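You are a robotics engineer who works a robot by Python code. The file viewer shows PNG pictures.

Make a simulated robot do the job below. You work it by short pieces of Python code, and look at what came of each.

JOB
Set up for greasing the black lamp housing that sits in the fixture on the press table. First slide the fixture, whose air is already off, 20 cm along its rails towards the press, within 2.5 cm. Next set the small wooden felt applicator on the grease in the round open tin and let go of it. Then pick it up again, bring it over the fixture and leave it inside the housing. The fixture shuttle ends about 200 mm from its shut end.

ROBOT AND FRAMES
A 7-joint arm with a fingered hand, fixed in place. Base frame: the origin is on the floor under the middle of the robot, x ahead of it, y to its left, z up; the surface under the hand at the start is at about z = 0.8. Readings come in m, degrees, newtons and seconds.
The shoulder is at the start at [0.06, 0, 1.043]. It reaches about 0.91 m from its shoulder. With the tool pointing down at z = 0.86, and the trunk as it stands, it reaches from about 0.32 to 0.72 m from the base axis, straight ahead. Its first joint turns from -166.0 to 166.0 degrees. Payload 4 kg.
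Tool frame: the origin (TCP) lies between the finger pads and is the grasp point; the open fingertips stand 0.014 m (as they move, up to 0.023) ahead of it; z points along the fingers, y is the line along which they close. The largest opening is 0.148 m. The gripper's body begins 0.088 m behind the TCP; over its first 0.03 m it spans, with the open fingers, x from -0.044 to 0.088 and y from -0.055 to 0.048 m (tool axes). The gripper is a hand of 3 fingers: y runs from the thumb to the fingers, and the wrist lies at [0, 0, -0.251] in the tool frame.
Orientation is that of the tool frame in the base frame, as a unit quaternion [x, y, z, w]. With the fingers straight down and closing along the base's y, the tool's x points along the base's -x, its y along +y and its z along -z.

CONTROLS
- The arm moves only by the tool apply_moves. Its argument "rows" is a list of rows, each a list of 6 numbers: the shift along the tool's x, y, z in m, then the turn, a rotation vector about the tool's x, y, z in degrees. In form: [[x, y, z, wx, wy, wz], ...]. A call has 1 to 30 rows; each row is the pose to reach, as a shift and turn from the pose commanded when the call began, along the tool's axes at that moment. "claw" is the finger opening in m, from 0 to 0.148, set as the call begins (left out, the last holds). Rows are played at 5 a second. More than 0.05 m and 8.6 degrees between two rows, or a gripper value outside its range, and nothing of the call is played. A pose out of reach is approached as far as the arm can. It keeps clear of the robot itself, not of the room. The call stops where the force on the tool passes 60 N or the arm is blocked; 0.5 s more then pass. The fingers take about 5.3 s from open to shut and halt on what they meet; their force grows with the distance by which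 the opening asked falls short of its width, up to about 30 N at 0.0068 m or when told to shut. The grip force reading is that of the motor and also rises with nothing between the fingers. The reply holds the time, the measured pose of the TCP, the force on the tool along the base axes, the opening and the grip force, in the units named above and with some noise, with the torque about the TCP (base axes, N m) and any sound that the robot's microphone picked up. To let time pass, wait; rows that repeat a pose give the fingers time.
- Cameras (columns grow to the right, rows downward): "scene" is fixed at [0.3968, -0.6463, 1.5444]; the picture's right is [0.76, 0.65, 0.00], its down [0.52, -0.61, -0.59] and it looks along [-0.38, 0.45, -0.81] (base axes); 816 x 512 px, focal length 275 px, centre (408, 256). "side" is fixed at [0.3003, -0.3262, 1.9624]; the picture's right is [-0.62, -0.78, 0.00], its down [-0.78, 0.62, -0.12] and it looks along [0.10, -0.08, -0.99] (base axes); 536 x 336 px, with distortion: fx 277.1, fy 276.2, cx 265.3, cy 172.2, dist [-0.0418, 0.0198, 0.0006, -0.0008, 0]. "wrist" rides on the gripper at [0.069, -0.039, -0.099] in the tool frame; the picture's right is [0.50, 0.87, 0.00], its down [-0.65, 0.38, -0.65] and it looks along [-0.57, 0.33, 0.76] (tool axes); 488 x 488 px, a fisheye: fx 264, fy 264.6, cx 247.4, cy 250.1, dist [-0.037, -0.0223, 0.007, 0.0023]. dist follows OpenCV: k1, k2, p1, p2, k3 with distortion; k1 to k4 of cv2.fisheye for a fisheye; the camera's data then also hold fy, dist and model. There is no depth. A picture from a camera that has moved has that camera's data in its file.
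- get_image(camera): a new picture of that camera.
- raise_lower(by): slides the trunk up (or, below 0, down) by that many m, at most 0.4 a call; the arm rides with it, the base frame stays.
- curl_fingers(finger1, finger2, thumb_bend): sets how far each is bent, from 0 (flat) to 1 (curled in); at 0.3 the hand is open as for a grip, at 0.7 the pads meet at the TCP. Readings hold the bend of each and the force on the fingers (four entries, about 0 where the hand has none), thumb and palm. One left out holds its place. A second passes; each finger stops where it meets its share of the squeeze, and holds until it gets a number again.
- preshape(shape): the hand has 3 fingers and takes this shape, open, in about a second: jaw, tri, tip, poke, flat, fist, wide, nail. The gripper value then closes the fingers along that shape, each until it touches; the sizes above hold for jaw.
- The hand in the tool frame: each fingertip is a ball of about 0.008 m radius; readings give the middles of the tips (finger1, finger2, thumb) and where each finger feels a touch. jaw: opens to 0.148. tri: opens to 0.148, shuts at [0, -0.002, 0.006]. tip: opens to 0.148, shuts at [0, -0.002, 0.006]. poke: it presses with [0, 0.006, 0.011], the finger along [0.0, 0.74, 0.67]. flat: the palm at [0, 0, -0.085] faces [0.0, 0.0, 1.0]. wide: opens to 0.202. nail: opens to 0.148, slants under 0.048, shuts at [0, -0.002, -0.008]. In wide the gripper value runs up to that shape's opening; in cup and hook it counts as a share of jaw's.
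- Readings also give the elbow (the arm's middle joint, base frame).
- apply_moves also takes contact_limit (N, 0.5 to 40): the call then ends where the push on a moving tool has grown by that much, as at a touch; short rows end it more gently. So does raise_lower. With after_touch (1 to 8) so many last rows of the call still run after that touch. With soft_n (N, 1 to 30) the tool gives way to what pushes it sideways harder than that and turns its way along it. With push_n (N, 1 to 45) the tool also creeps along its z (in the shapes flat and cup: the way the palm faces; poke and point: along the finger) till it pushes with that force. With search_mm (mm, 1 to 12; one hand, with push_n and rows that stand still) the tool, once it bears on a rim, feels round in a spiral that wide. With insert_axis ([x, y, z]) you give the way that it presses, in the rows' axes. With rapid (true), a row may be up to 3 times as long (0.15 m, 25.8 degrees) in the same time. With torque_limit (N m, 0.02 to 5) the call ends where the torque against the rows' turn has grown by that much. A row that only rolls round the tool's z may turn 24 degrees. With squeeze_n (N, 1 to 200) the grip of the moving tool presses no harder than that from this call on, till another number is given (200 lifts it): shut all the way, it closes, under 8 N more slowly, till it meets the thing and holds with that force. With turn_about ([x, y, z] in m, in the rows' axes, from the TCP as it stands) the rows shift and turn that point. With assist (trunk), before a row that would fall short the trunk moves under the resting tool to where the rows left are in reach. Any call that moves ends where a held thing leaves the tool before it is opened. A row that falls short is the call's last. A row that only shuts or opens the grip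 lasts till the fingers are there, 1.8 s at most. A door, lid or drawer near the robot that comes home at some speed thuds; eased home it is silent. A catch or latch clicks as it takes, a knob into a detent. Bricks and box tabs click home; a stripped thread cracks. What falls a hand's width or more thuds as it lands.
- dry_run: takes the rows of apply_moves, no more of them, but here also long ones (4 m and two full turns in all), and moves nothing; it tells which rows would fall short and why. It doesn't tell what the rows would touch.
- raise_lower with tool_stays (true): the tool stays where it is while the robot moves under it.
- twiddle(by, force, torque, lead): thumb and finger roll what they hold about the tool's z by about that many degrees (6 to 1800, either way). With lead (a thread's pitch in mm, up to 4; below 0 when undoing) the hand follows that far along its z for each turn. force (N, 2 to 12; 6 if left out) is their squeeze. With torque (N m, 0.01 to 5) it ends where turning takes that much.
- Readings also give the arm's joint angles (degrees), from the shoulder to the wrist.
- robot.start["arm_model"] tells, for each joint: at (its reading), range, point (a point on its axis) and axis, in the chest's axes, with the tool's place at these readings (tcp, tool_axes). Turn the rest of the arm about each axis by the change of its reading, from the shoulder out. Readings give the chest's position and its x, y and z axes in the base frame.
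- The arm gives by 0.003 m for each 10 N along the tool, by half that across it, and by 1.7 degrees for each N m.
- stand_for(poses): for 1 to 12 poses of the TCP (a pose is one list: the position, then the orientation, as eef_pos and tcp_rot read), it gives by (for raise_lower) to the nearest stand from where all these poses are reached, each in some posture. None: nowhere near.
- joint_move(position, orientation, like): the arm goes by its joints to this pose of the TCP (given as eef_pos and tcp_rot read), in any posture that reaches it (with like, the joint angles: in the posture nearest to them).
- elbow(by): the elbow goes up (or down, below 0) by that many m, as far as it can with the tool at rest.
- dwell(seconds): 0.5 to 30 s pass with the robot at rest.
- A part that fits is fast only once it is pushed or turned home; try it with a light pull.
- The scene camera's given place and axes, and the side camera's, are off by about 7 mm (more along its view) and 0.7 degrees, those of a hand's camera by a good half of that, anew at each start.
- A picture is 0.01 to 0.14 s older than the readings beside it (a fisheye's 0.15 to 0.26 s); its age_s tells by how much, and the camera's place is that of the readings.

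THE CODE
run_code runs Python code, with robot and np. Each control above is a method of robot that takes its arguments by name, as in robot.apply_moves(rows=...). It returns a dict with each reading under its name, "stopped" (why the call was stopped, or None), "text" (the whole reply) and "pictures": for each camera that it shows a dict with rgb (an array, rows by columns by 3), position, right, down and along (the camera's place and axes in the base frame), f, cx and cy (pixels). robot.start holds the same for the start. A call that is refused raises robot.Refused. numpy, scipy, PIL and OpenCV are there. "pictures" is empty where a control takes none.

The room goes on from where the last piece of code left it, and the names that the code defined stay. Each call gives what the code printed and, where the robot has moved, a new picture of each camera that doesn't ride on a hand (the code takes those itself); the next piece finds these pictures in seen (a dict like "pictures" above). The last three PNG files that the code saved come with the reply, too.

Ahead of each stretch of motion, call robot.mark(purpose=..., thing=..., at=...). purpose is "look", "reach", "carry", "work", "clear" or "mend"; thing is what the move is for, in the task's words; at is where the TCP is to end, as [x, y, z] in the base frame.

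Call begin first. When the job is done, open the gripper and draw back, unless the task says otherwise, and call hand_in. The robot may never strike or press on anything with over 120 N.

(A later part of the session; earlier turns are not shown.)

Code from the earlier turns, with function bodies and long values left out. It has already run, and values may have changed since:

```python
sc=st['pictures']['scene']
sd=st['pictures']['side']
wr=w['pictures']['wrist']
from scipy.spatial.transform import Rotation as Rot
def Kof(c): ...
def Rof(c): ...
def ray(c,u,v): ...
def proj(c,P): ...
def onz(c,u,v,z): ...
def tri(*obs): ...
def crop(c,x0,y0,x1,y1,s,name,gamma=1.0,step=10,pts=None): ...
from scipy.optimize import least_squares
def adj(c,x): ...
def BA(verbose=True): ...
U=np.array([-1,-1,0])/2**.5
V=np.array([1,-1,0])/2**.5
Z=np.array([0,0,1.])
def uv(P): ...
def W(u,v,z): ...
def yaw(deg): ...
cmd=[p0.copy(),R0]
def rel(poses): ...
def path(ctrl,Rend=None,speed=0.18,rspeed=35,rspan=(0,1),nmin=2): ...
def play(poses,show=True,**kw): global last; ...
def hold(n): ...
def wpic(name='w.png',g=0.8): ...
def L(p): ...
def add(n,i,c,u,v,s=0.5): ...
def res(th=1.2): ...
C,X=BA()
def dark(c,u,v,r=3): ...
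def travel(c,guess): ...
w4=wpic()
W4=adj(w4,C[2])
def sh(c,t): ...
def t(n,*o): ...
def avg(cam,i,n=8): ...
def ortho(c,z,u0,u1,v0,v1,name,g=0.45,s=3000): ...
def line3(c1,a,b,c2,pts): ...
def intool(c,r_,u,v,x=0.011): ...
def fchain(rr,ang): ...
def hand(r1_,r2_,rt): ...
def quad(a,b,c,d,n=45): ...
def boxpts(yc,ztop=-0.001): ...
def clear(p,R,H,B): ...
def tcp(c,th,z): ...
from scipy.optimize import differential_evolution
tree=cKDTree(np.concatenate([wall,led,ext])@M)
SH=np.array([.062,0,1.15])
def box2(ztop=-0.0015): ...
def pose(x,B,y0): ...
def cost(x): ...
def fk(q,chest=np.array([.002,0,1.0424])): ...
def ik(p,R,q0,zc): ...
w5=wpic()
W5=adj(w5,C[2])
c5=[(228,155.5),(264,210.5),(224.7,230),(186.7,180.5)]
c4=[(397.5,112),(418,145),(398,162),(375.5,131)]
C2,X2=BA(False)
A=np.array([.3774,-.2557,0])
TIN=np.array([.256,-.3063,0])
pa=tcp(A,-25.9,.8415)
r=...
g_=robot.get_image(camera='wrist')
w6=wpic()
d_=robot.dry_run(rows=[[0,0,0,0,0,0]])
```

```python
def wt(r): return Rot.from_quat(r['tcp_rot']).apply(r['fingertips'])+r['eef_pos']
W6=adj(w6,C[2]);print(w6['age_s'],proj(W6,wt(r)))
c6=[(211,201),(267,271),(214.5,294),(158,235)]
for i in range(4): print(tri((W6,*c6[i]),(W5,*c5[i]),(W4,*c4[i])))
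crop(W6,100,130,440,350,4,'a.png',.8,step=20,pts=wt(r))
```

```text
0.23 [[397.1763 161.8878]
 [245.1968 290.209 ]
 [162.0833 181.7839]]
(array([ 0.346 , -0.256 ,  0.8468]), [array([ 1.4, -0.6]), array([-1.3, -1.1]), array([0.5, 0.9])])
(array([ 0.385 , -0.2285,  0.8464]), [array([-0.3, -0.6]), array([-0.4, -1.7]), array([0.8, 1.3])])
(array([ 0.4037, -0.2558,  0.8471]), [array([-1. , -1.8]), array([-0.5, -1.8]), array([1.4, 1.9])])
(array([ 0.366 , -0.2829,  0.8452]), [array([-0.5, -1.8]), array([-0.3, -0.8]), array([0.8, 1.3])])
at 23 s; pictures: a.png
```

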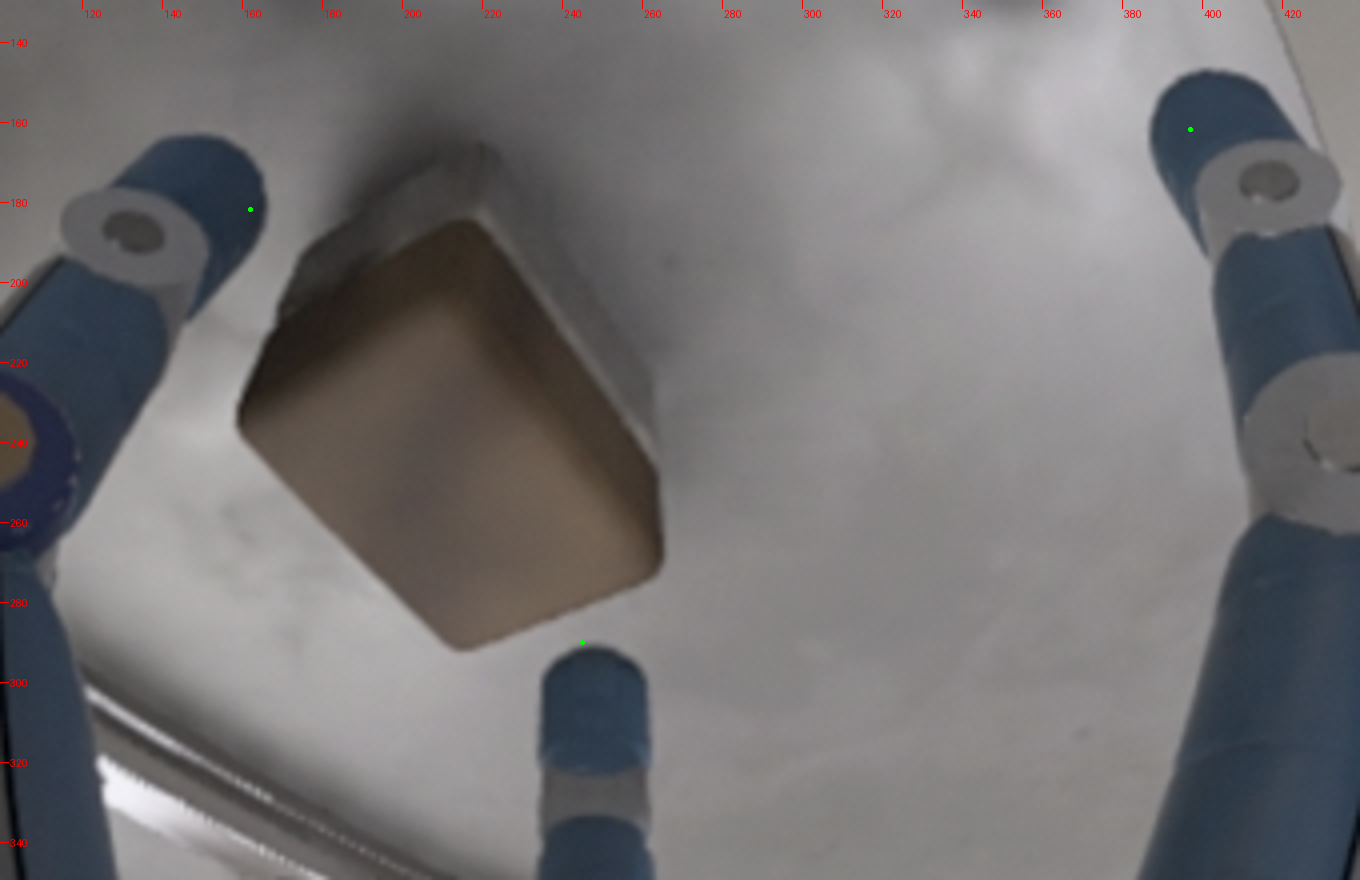

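```python
r=robot.dwell(seconds=1.0);print(r['text'])
w7=wpic()
```

```text
t: 23.7
eef_pos: [0.367, -0.2411, 0.8425]
tcp_rot: [0.222, 0.975, -0.001, -0.001]
wrist_force: [-0.3, -1.5, -0.9]
mean force: [-0.12, 0.03, 0.08]
ft_torque: [0.01, 0.02, 0.02]
grip_width: 0.0886
grasp_force: 2.7
shape: fingers
bend: [0.3, 0.53, 0.59]
finger forces: [0.1, 2.7, 0.1, 0.0, 2.6, 0.0]
fingertips: [[0.0713, 0.0415, 0.0059], [-0.0315, 0.0197, 0.0095], [-0.0004, -0.0337, 0.0087]]
touch: [-, [-0.0279, 0.0136, 0.01], [-0.0028, -0.0286, 0.0088]]
joint angles: [47.2, 24.7, 10.8, 120.1, -8.0, 35.9, -95.2]
elbow: [0.1819, -0.1232, 1.332]
trunk travel left (down, up): [-0.478, 0.112]
chest position: [0.0006, 0.0016, 1.0439]
chest axes: [[1.0, 0.0, 0.0], [0.0, 1.0, 0.0], [0.0, 0.0, 1.0]]
at 24 s; pictures: scene, side, w.png
```

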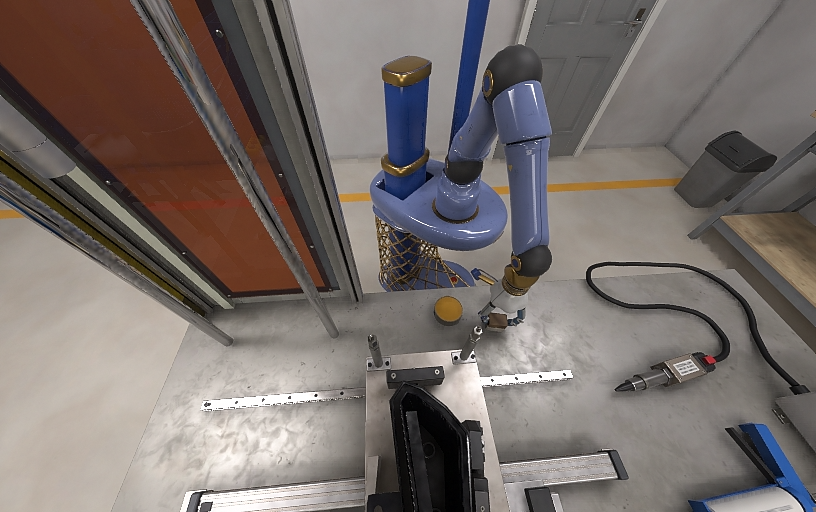

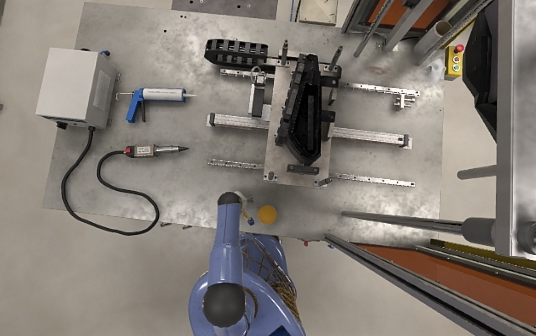

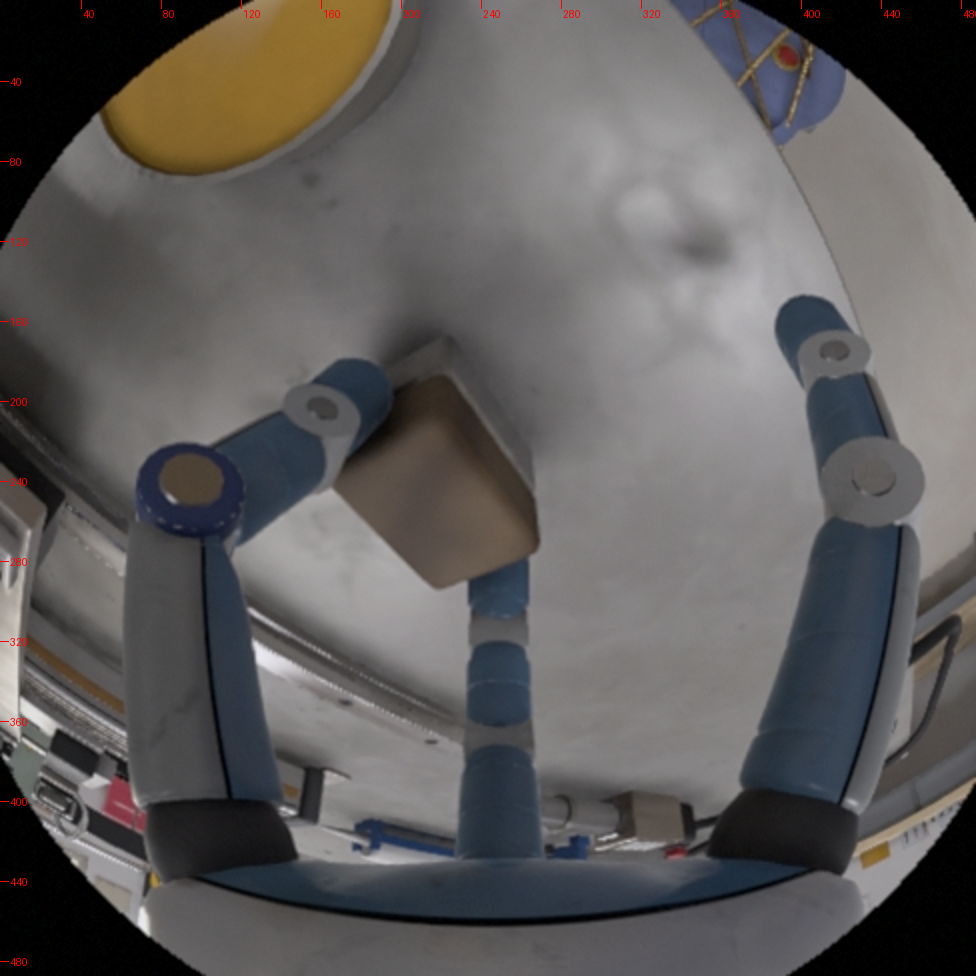

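```python
off=np.array([-.0158,-.0078,0])
th=-62
pt=TIN+Z*.878-yaw(th).apply(off)
robot.mark(purpose='carry',thing='felt applicator',at=L(pt-Z*.011))
ps=path([cmd[0]+Z*.085,pt+Z*.05,pt],yaw(th),speed=.09,rspan=(.12,.9));print(len(ps))
r=play(ps)
r8=r;w8=wpic();W8=adj(w8,C[2])
s8=adj(robot.get_image(camera='scene')['pictures']['scene'],C[0]);crop(s8,410,265,490,335,12,'a.png',.8)
```

```text
13
t: 26.7
eef_pos: [0.2579, -0.2889, 0.8797]
tcp_rot: [0.516, 0.857, 0.001, -0.001]
wrist_force: [-0.1, -0.9, -0.4]
ft_torque: [-0.04, 0.04, 0.0]
grip_width: 0.0834
grasp_force: 5.4
shape: fingers
bend: [0.3, 0.51, 0.59]
finger forces: [0.1, 5.6, 0.1, 0.0, 5.6, 0.0]
fingertips: [[0.0713, 0.0415, 0.0059], [-0.0354, 0.0239, 0.0099], [-0.0005, -0.0277, 0.0046]]
touch: [-, [-0.0316, 0.0192, 0.0097], [-0.0035, -0.0217, 0.0068]]
joint angles: [56.7, 14.7, 1.1, 126.8, -0.4, 38.7, -83.3]
elbow: [0.126, -0.0986, 1.3614]
joints allow a turn about the tool's z of: [310.0, -150.0]
trunk travel left (down, up): [-0.478, 0.112]
chest position: [0.0006, 0.0016, 1.0439]
chest axes: [[1.0, 0.0, 0.0], [0.0, 1.0, 0.0], [0.0, 0.0, 1.0]]
at 27 s; pictures: scene, side, w.png, a.png
```

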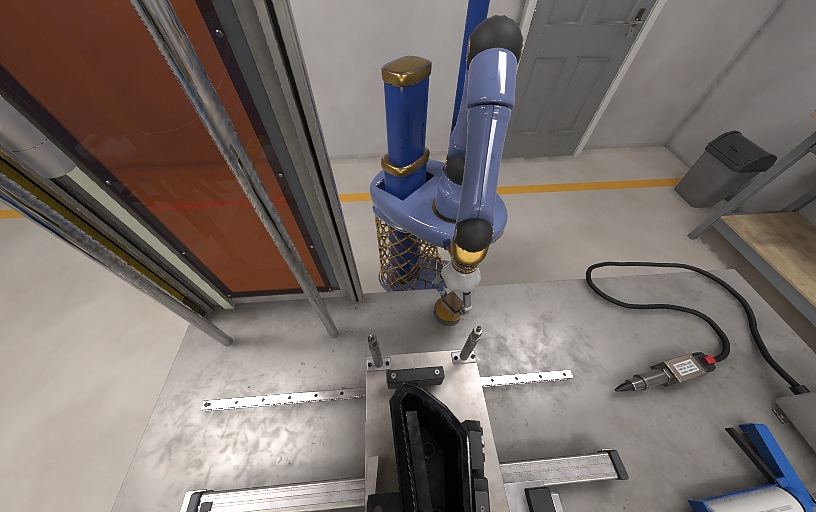

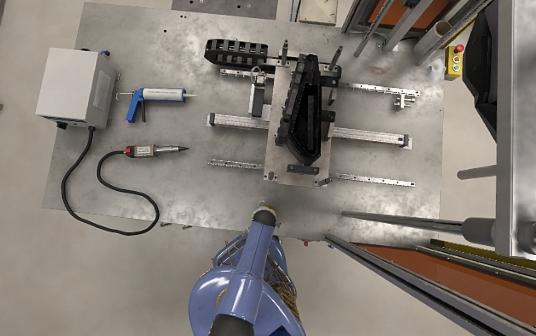

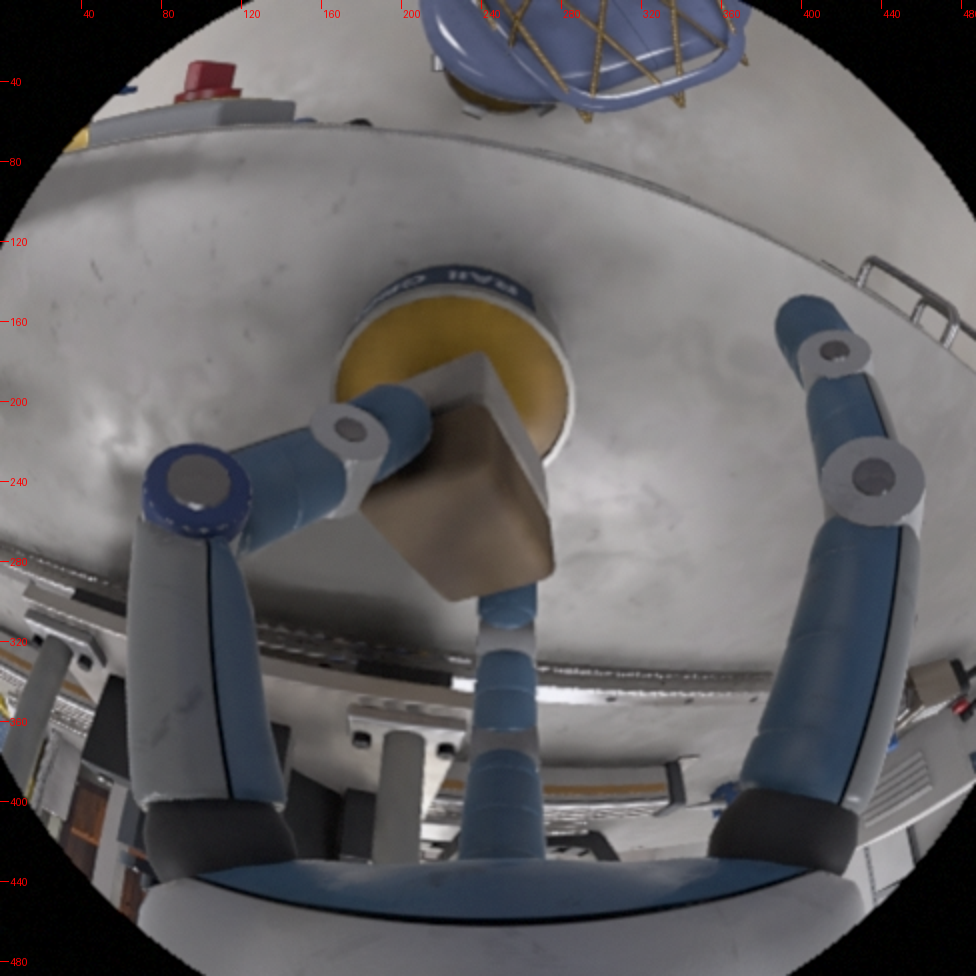

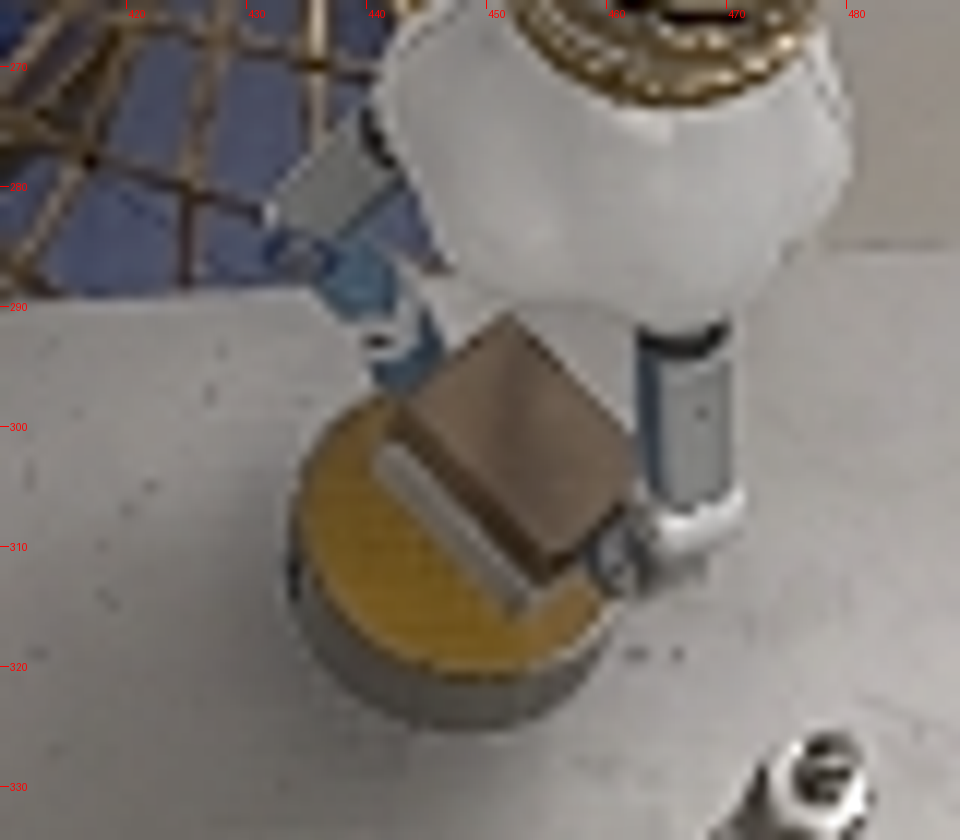

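```python
# block frame: x along the length (thumb end -> finger end), y across, z up, origin top centre
hl,hw=.0244,.017
BP={'a1':[-hl,hw,0],'a2':[hl,hw,0],'a3':[hl,-hw,0],'a4':[-hl,-hw,0],'b1':[-hl+.0005,hw-.0005,-.042]}
def bpose(obs,x0):
    def f(x):
        R=Rot.from_euler('xyz',x[3:],degrees=True)
        return np.concatenate([proj(c,R.apply(BP[n])+x[:3])[0]-p for c,n,p in obs])
    s=least_squares(f,x0,x_scale=[.001]*3+[1]*3);return s.x,np.abs(s.fun).max()
print(bpose([(W6,'a%d'%(i+1),c6[i]) for i in range(4)]+[(W6,'b1',(220,164))],[.377,-.256,.845,0,0,34]))
x8,e=bpose([(W8,'a1',(241,224)),(W8,'a2',(279,286)),(W8,'a3',(225.5,302)),(W8,'a4',(178,254)),(W8,'b1',(241.5,174.5))],[.256,-.306,.88,0,0,0]);print(x8,e)
rim8=[(166.5,195),(177,165),(200,147.5),(225,143),(255,151),(277,173),(285,200),(274,230)]
for z in(0.824,0.827,.83):
    P=np.array([onz(W8,*p,z) for p in rim8])[:,:2];s=np.linalg.lstsq(np.c_[2*P,np.ones(len(P))],(P**2).sum(1),rcond=None)[0];print(z,s[:2],np.sqrt(s[2]+s[:2]@s[:2]))
print(wt(r8)[1:].mean(0))
crop(W8,150,120,310,320,6,'a.png',.7,pts=Rot.from_euler('xyz',x8[3:],degrees=True).apply(list(BP.values()))+x8[:3])
```

```text
(array([ 0.3773, -0.2559,  0.8447,  0.1614, -0.1263, 36.1643]), np.float64(2.0104223156936314))
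[ 0.2674 -0.3036  0.884   0.6918  6.4806 -7.006 ] 2.753277343718338
0.824 [ 0.2598 -0.3078] 0.04079086953937222
0.827 [ 0.2584 -0.3066] 0.0399903984306146
0.83 [ 0.2571 -0.3054] 0.03918992732185424
[ 0.2646 -0.3056  0.8724]
at 27 s; pictures: a.png
```

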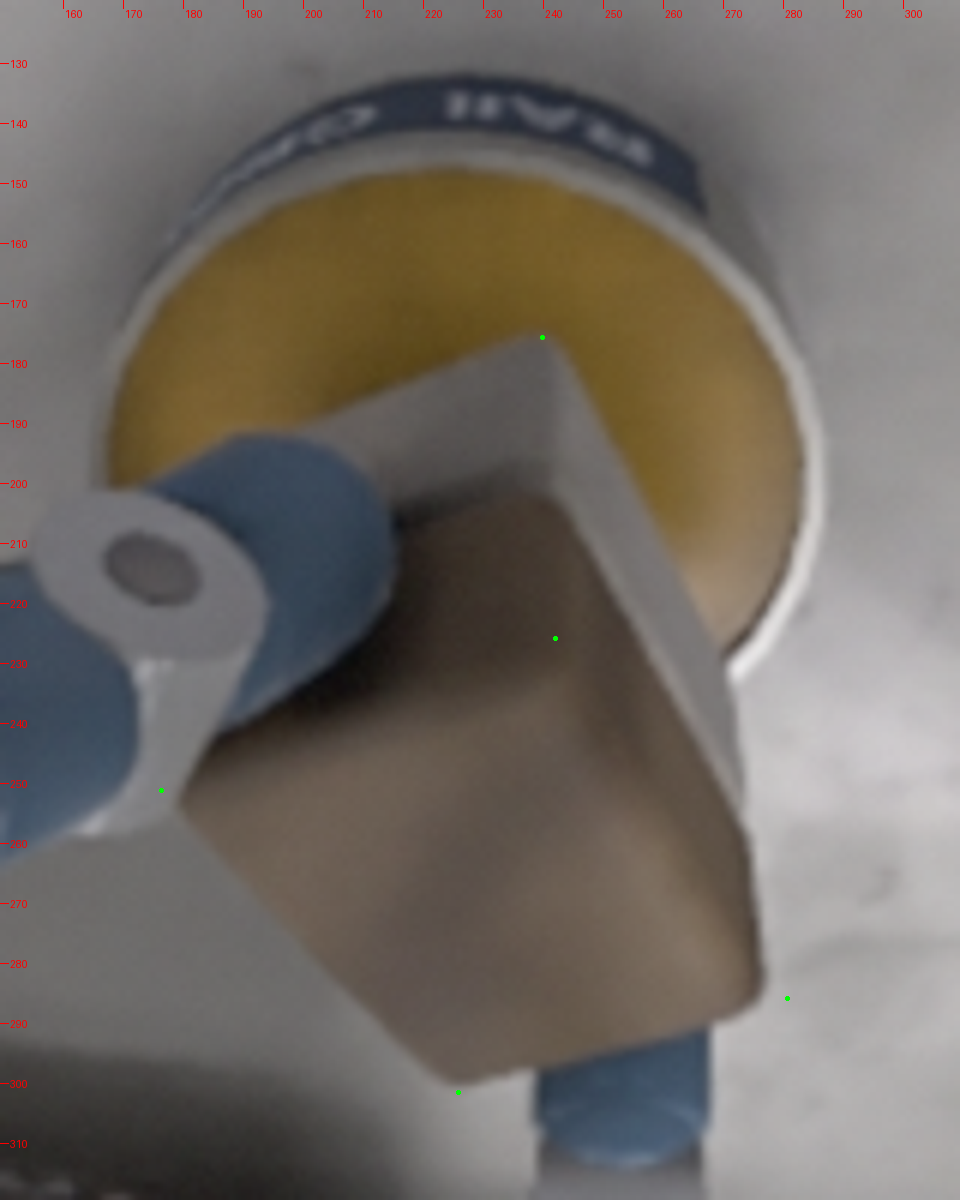

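```python
bc=np.array([.2626,-.3028,.840]);dR=Rot.from_rotvec(np.radians(-4.5)*np.array([np.sin(np.radians(6)),np.cos(np.radians(6)),0]))
p1=bc+dR.apply(cmd[0]-bc)+[-.0048,-.0032,-.007];R1=dR*cmd[1]
ps=path([p1],R1,speed=.03,nmin=3)
ps+=[(p1-Z*d,R1) for d in np.arange(.002,.0141,.002)]
robot.mark(purpose='carry',thing='felt applicator',at=L(p1-Z*.008))
r=play(ps,contact_limit=2.0)
w9=wpic()
```

```text
t: 28.4
eef_pos: [0.2466, -0.2917, 0.8685]
tcp_rot: [0.514, 0.857, 0.015, 0.036]
wrist_force: [0.1, 0.7, 0.5]
ft_torque: [-0.04, -0.03, 0.02]
grip_width: 0.0834
grasp_force: 5.5
shape: fingers
bend: [0.3, 0.51, 0.59]
finger forces: [0.0, 5.5, 0.0, 0.0, 5.8, 0.1]
fingertips: [[0.0713, 0.0415, 0.0059], [-0.0354, 0.0239, 0.0099], [-0.0001, -0.0261, 0.0048]]
touch: [-, [-0.0318, 0.019, 0.0096], [-0.0026, -0.0219, 0.0051]]
joint angles: [61.9, 14.0, 2.3, 130.4, 5.6, 33.0, -92.3]
elbow: [0.115, -0.1014, 1.3611]
joints allow a turn about the tool's z of: [320.0, -140.0]
trunk travel left (down, up): [-0.478, 0.112]
chest position: [0.0006, 0.0016, 1.0439]
chest axes: [[1.0, 0.0, 0.0], [0.0, 1.0, 0.0], [0.0, 0.0, 1.0]]
stopped in row 6: the force on the tool changed by as much as was asked; the commanded pose now lies on the row's line, as far along as the tool got
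at 28 s; pictures: scene, side, w.png
```

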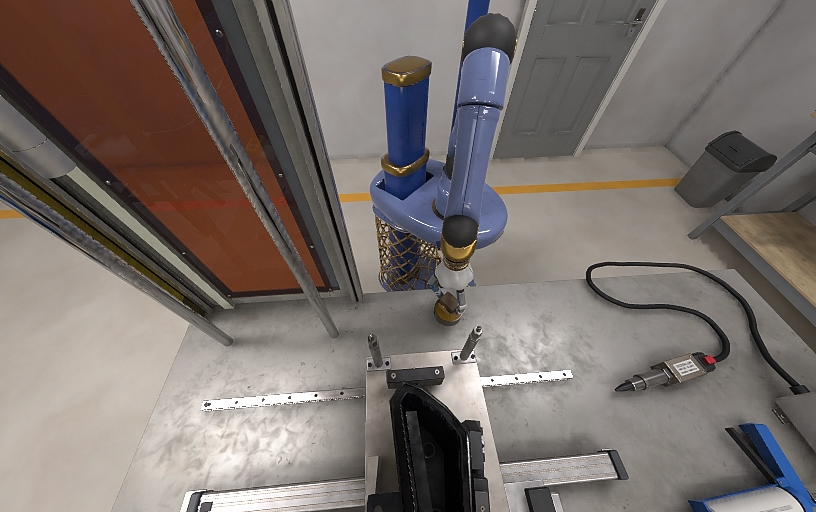

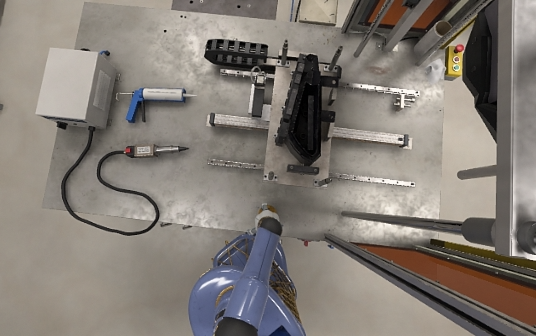

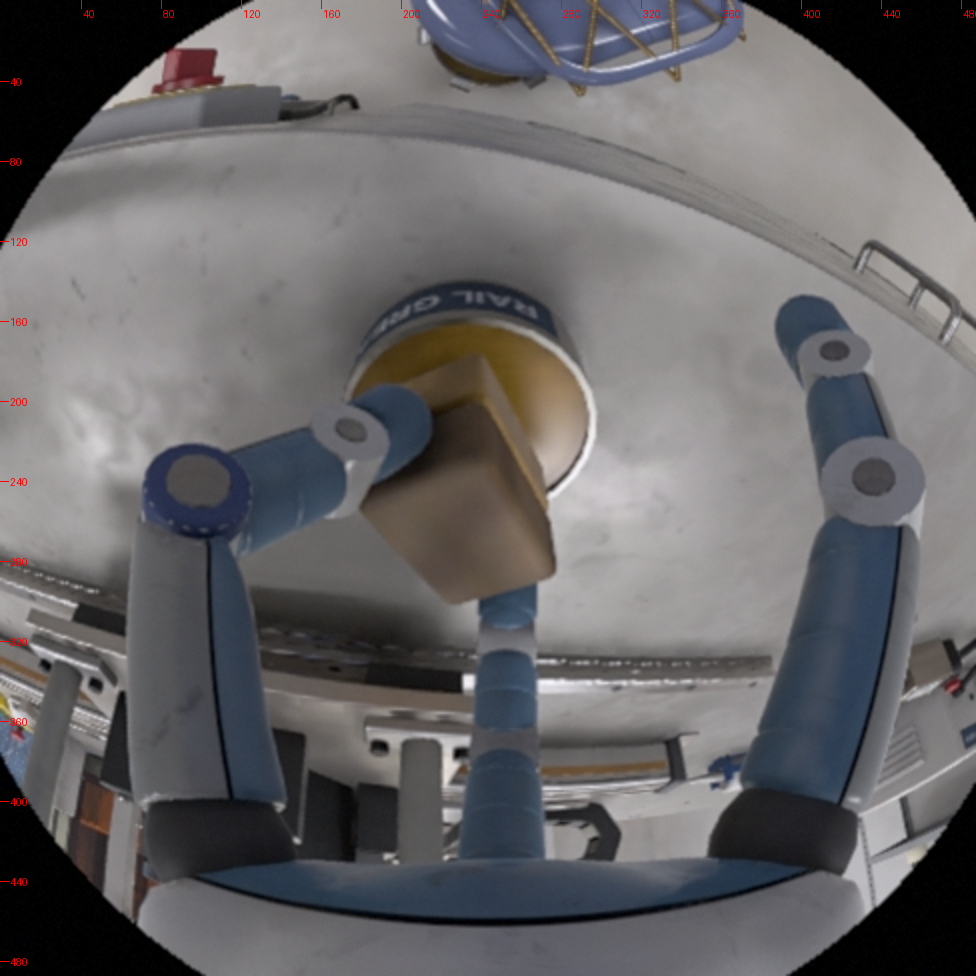

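```python
robot.mark(purpose='clear',thing='felt applicator',at=L(cmd[0]))
r=robot.curl_fingers(finger2=0.42,thumb_bend=0.42);print(r['text'])
r=robot.dwell(seconds=1.2);print(r['text'])
r10=r;w10=wpic();W10=adj(w10,C[2])
crop(W10,150,130,310,320,6,'a.png',.7)
s10=adj(robot.get_image(camera='scene')['pictures']['scene'],C[0]);crop(s10,410,265,490,335,12,'b.png',.8)
```

```text
t: 29.6
eef_pos: [0.2466, -0.2917, 0.8684]
tcp_rot: [0.515, 0.856, 0.016, 0.036]
wrist_force: [0.5, 0.8, 0.1]
mean force: [-0.12, 0.03, 0.2]
ft_torque: [-0.06, 0.02, 0.03]
grip_width: 0.1077
grasp_force: 0.0
shape: fingers
bend: [0.3, 0.42, 0.41]
finger forces: [0.0, 0.0, 0.0, 0.0, 0.0, 0.1]
fingertips: [[0.0713, 0.0415, 0.0059], [-0.0511, 0.0304, 0.0067], [0.0002, -0.059, 0.0058]]
joint angles: [61.9, 14.0, 2.3, 130.4, 5.5, 33.0, -92.2]
elbow: [0.115, -0.1014, 1.3611]
trunk travel left (down, up): [-0.478, 0.112]
chest position: [0.0006, 0.0016, 1.0439]
chest axes: [[1.0, 0.0, 0.0], [0.0, 1.0, 0.0], [0.0, 0.0, 1.0]]
t: 30.8
eef_pos: [0.2466, -0.2917, 0.8684]
tcp_rot: [0.515, 0.856, 0.016, 0.036]
wrist_force: [-0.2, -0.1, -0.1]
mean force: [-0.04, -0.03, 0.22]
ft_torque: [-0.03, -0.02, 0.01]
grip_width: 0.1072
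grasp_force: 0.1
shape: fingers
bend: [0.3, 0.42, 0.4]
finger forces: [0.0, 0.0, 0.1, 0.0, 0.0, 0.1]
fingertips: [[0.0713, 0.0415, 0.0059], [-0.0517, 0.03, 0.0053], [-0.0001, -0.0579, 0.006]]
joint angles: [61.9, 14.0, 2.3, 130.4, 5.5, 33.0, -92.2]
elbow: [0.115, -0.1014, 1.3611]
trunk travel left (down, up): [-0.478, 0.112]
chest position: [0.0006, 0.0016, 1.0439]
chest axes: [[1.0, 0.0, 0.0], [0.0, 1.0, 0.0], [0.0, 0.0, 1.0]]
at 31 s; pictures: scene, side, w.png, a.png, b.png
```

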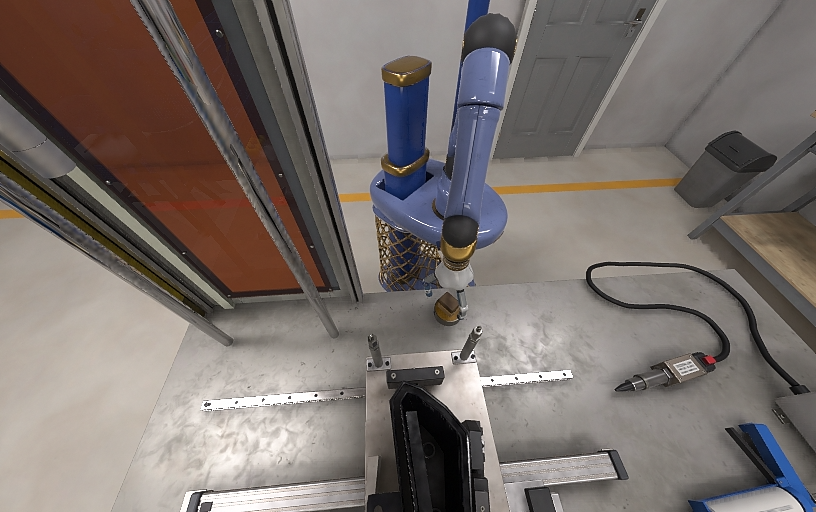

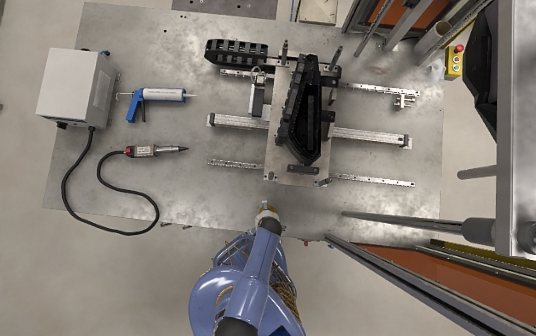

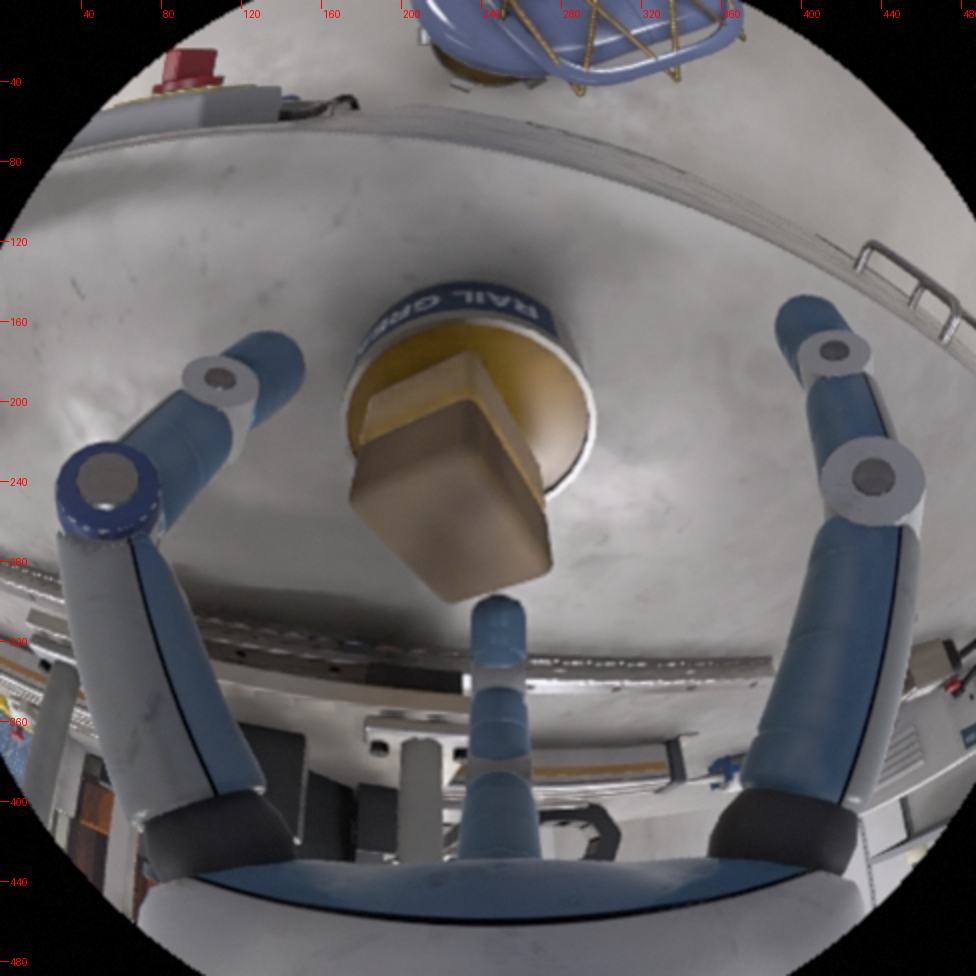

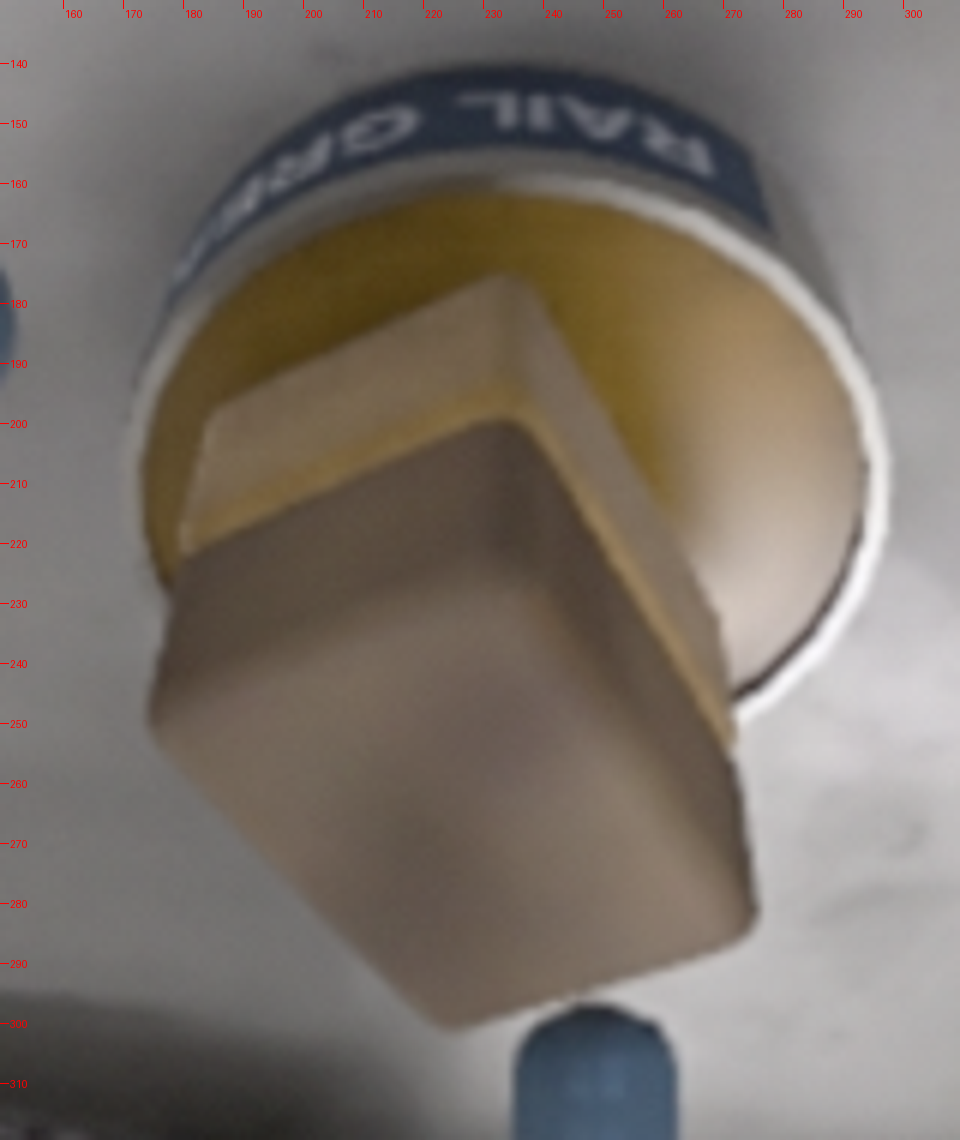

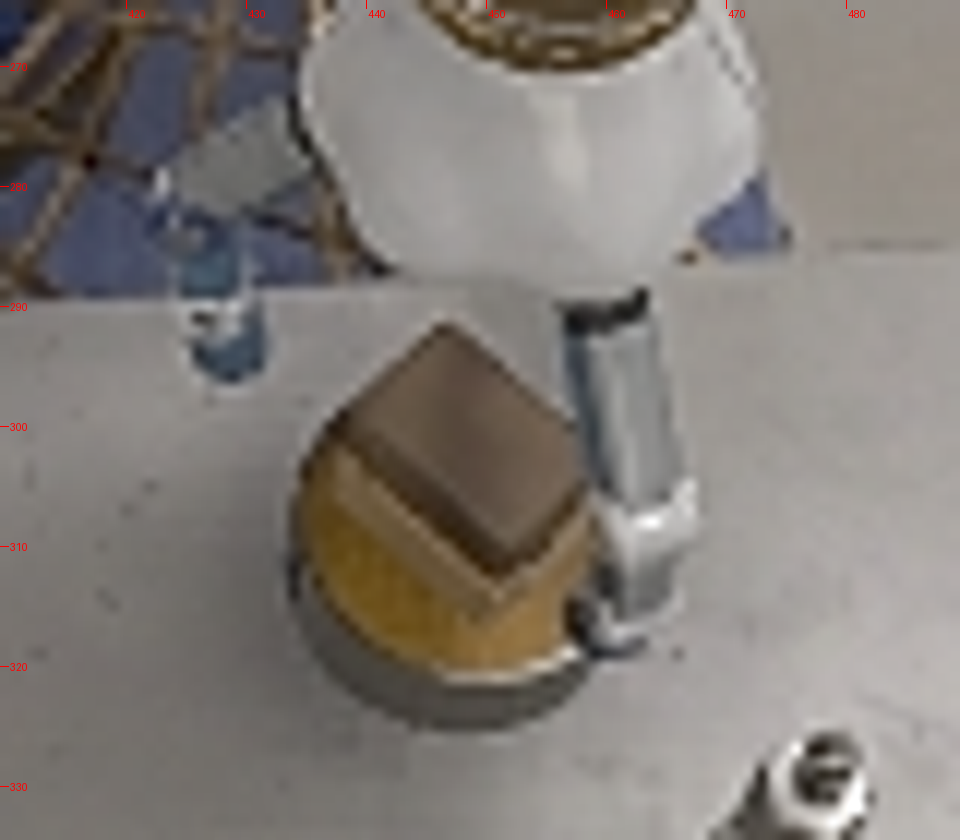

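```python
ob=[(W10,'a1',(235,223)),(W10,'a2',(277.5,285)),(W10,'a3',(223.5,303.5)),(W10,'a4',(173,251)),(W10,'b1',(235.5,174)),(W10,'b4',(184,199))]
BP['b4']=[-hl+.0005,-hw+.0005,-.042]
x10,e=bpose(ob,[.256,-.306,.87,0,0,0]);print(x10,e)
f=lambda x:np.concatenate([proj(c,Rot.from_euler('z',x[3],degrees=True).apply(BP[n])+x[:3])[0]-p for c,n,p in ob])
s=least_squares(f,[.256,-.306,.87,0],x_scale=[.001]*3+[1]);print(s.x,np.abs(s.fun).max());xb=s.x
P=np.array([onz(s10,*p,.870) for p in[(446.7,291),(460,303),(451.5,310.3),(438,299)]]);print(P.mean(0),P[1]-P[0],P[2]-P[3])
Rn=Rot.from_quat(r10['tcp_rot'])
for tp in([[-0.0315,0.0197,0.0095],[-0.0004,-0.0337,0.0087]],[[-0.0354,0.0239,0.0099],[-0.0005,-0.0277,0.0046]]):
    print(Rot.from_euler('z',-xb[3],degrees=True).apply(Rn.apply(tp)+r10['eef_pos']-xb[:3]))
```

```text
[ 0.2543 -0.3066  0.876  -0.2924  0.9525 -5.8464] 1.6983697954993886
[ 0.2542 -0.3067  0.876  -5.5216] 1.9246015219309527
[ 0.2531 -0.3084  0.87  ] [ 0.0482 -0.0065  0.    ] [ 0.0467 -0.0034 -0.    ]
[[ 0.0254 -0.0013 -0.0144]
 [-0.0361 -0.0048 -0.0185]]
[[ 0.0311 -0.0022 -0.0144]
 [-0.0314 -0.0015 -0.014 ]]
at 31 s; pictures: none, as the robot has not moved
```

```python
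gb=box2(0);gb=np.c_[gb[:,1],gb[:,0],-gb[:,2]*.044/.043]  # block frame
Rb=Rot.from_euler('z',-5.5,degrees=True);pb=np.array([.2542,-.3075,.873])
def mk(pT,RT,pb,Rb): return Rb.inv().apply(pT-pb),Rb.inv()*RT   # tool in block frame
def hp(x,G):
    R=Rot.from_rotvec(U*np.radians(x[4]))*Rot.from_rotvec(V*np.radians(x[5]))*Rot.from_euler('z',-45+x[3],degrees=True)
    p=W(*x[:3])-R.apply([0,0,-.022])
    return p+R.apply(G[0]),R*G[1],R.apply(gb)+p
def parts(x,G,rr=(.082,.046,.033)):
    p,R,Bw=hp(x,G)
    o=[(tree.query(R.apply(P)+p)[0]-q).min() for P,q in(fchain(rr[0],np.radians(30)),fchain(rr[1],np.radians(150)),fchain(rr[2],np.radians(-90)))]
    q=uv(Bw)
    bl=-np.where(q[:,2]<.955,q[:,0]-(.154-(q[:,1]-.6584)*.0875),-1).max();br=-((.109+(q[:,1]-.725)*.107-(q[:,2]-.907)*.175)-q[:,0]).max()
    return np.array(o+[bl,br,tree.query(Bw)[0].min(),q[:,2].min(),np.linalg.norm(p+R.apply([0,0,-.251])-SH)])
def opt(G,reach,seed=1):
    def cost(x):
        a=parts(x,G);pen=np.clip(.003-a[:3],0,None).sum()+np.clip(.0005-a[3:5],0,None).sum()+max(0,.001-a[5])+max(0,.907-a[6])+max(0,a[7]-reach)
        return x[2]+15*pen
    s=differential_evolution(cost,[(.122,.134),(.72,.78),(.925,.98),(-8,8),(5,28),(-10,10)],seed=seed,maxiter=80,popsize=10,polish=False,tol=1e-5)
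    print(s.x,parts(s.x,G),uv(hp(s.x,G)[1].apply(Z)));return s.x
for up in(0,.004):
    G=mk(np.array(r10['eef_pos'])+Z*up,Rn,pb,Rb)
    for reach in(.622,.635): xo=opt(G,reach)
```

```text
[ 0.1282  0.744   0.9386  2.7087 15.9156 -1.0822] [0.0032 0.0064 0.003  0.0008 0.0008 0.001  0.9106 0.6188] [ 0.0173  0.349  -0.9369]
[ 0.128   0.7412  0.9365  3.0833 11.8683 -2.467 ] [0.0032 0.0055 0.0032 0.001  0.0007 0.001  0.9095 0.6321] [ 0.0408  0.2819 -0.9586]
[ 0.1285  0.7424  0.9371  3.4482 14.9542 -1.5228] [0.0031 0.0079 0.0031 0.0009 0.0008 0.001  0.9093 0.62  ] [ 0.0239  0.3332 -0.9425]
[ 0.1283  0.7411  0.9344  3.2807 12.2123 -2.4031] [0.0031 0.0062 0.0031 0.0008 0.0005 0.001  0.9073 0.6299] [ 0.0395  0.2876 -0.9569]
at 31 s; pictures: none, as the robot has not moved
```

```python
robot.mark(purpose='reach',thing='felt applicator',at=L(cmd[0]))
r=robot.curl_fingers(finger2=0.58,thumb_bend=0.59);print(r['text'])
r=robot.dwell(seconds=0.8);print(r['text'])
w11=wpic()
```

```text
t: 32.0
eef_pos: [0.2464, -0.2919, 0.8688]
tcp_rot: [0.515, 0.856, 0.016, 0.036]
wrist_force: [-0.9, -1.1, 2.0]
mean force: [-0.17, 0.04, 0.29]
ft_torque: [-0.02, 0.05, 0.02]
grip_width: 0.086
grasp_force: 4.4
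shape: fingers
bend: [0.3, 0.53, 0.59]
finger forces: [0.0, 4.0, 0.1, 0.0, 4.5, 0.1]
fingertips: [[0.0713, 0.0415, 0.0059], [-0.0336, 0.0217, 0.0068], [-0.0002, -0.0315, 0.007]]
touch: [-, [-0.0304, 0.0171, 0.006], [-0.0027, -0.0271, 0.0074]]
joint angles: [61.9, 14.0, 2.2, 130.4, 5.5, 33.1, -92.1]
elbow: [0.115, -0.1014, 1.3611]
trunk travel left (down, up): [-0.478, 0.112]
chest position: [0.0005, 0.0016, 1.044]
chest axes: [[1.0, 0.0, 0.0001], [0.0, 1.0, 0.0], [-0.0001, 0.0, 1.0]]
t: 32.8
eef_pos: [0.2467, -0.2917, 0.8686]
tcp_rot: [0.515, 0.856, 0.016, 0.036]
wrist_force: [0.0, -0.3, 1.0]
mean force: [-0.31, 0.19, 1.16]
ft_torque: [0.01, -0.01, -0.02]
grip_width: 0.0834
grasp_force: 7.2
shape: fingers
bend: [0.3, 0.52, 0.59]
finger forces: [0.1, 6.6, 0.0, 0.1, 6.6, 0.1]
fingertips: [[0.0713, 0.0415, 0.0059], [-0.0341, 0.0243, 0.007], [0.0003, -0.0269, 0.006]]
touch: [-, [-0.0311, 0.0188, 0.007], [-0.0035, -0.0221, 0.0062]]
joint angles: [61.9, 14.0, 2.3, 130.4, 5.6, 33.0, -92.3]
elbow: [0.115, -0.1014, 1.3611]
trunk travel left (down, up): [-0.478, 0.112]
chest position: [0.0006, 0.0016, 1.0439]
chest axes: [[1.0, 0.0, 0.0], [0.0, 1.0, 0.0], [0.0, 0.0, 1.0]]
at 33 s; pictures: scene, side, w.png
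```

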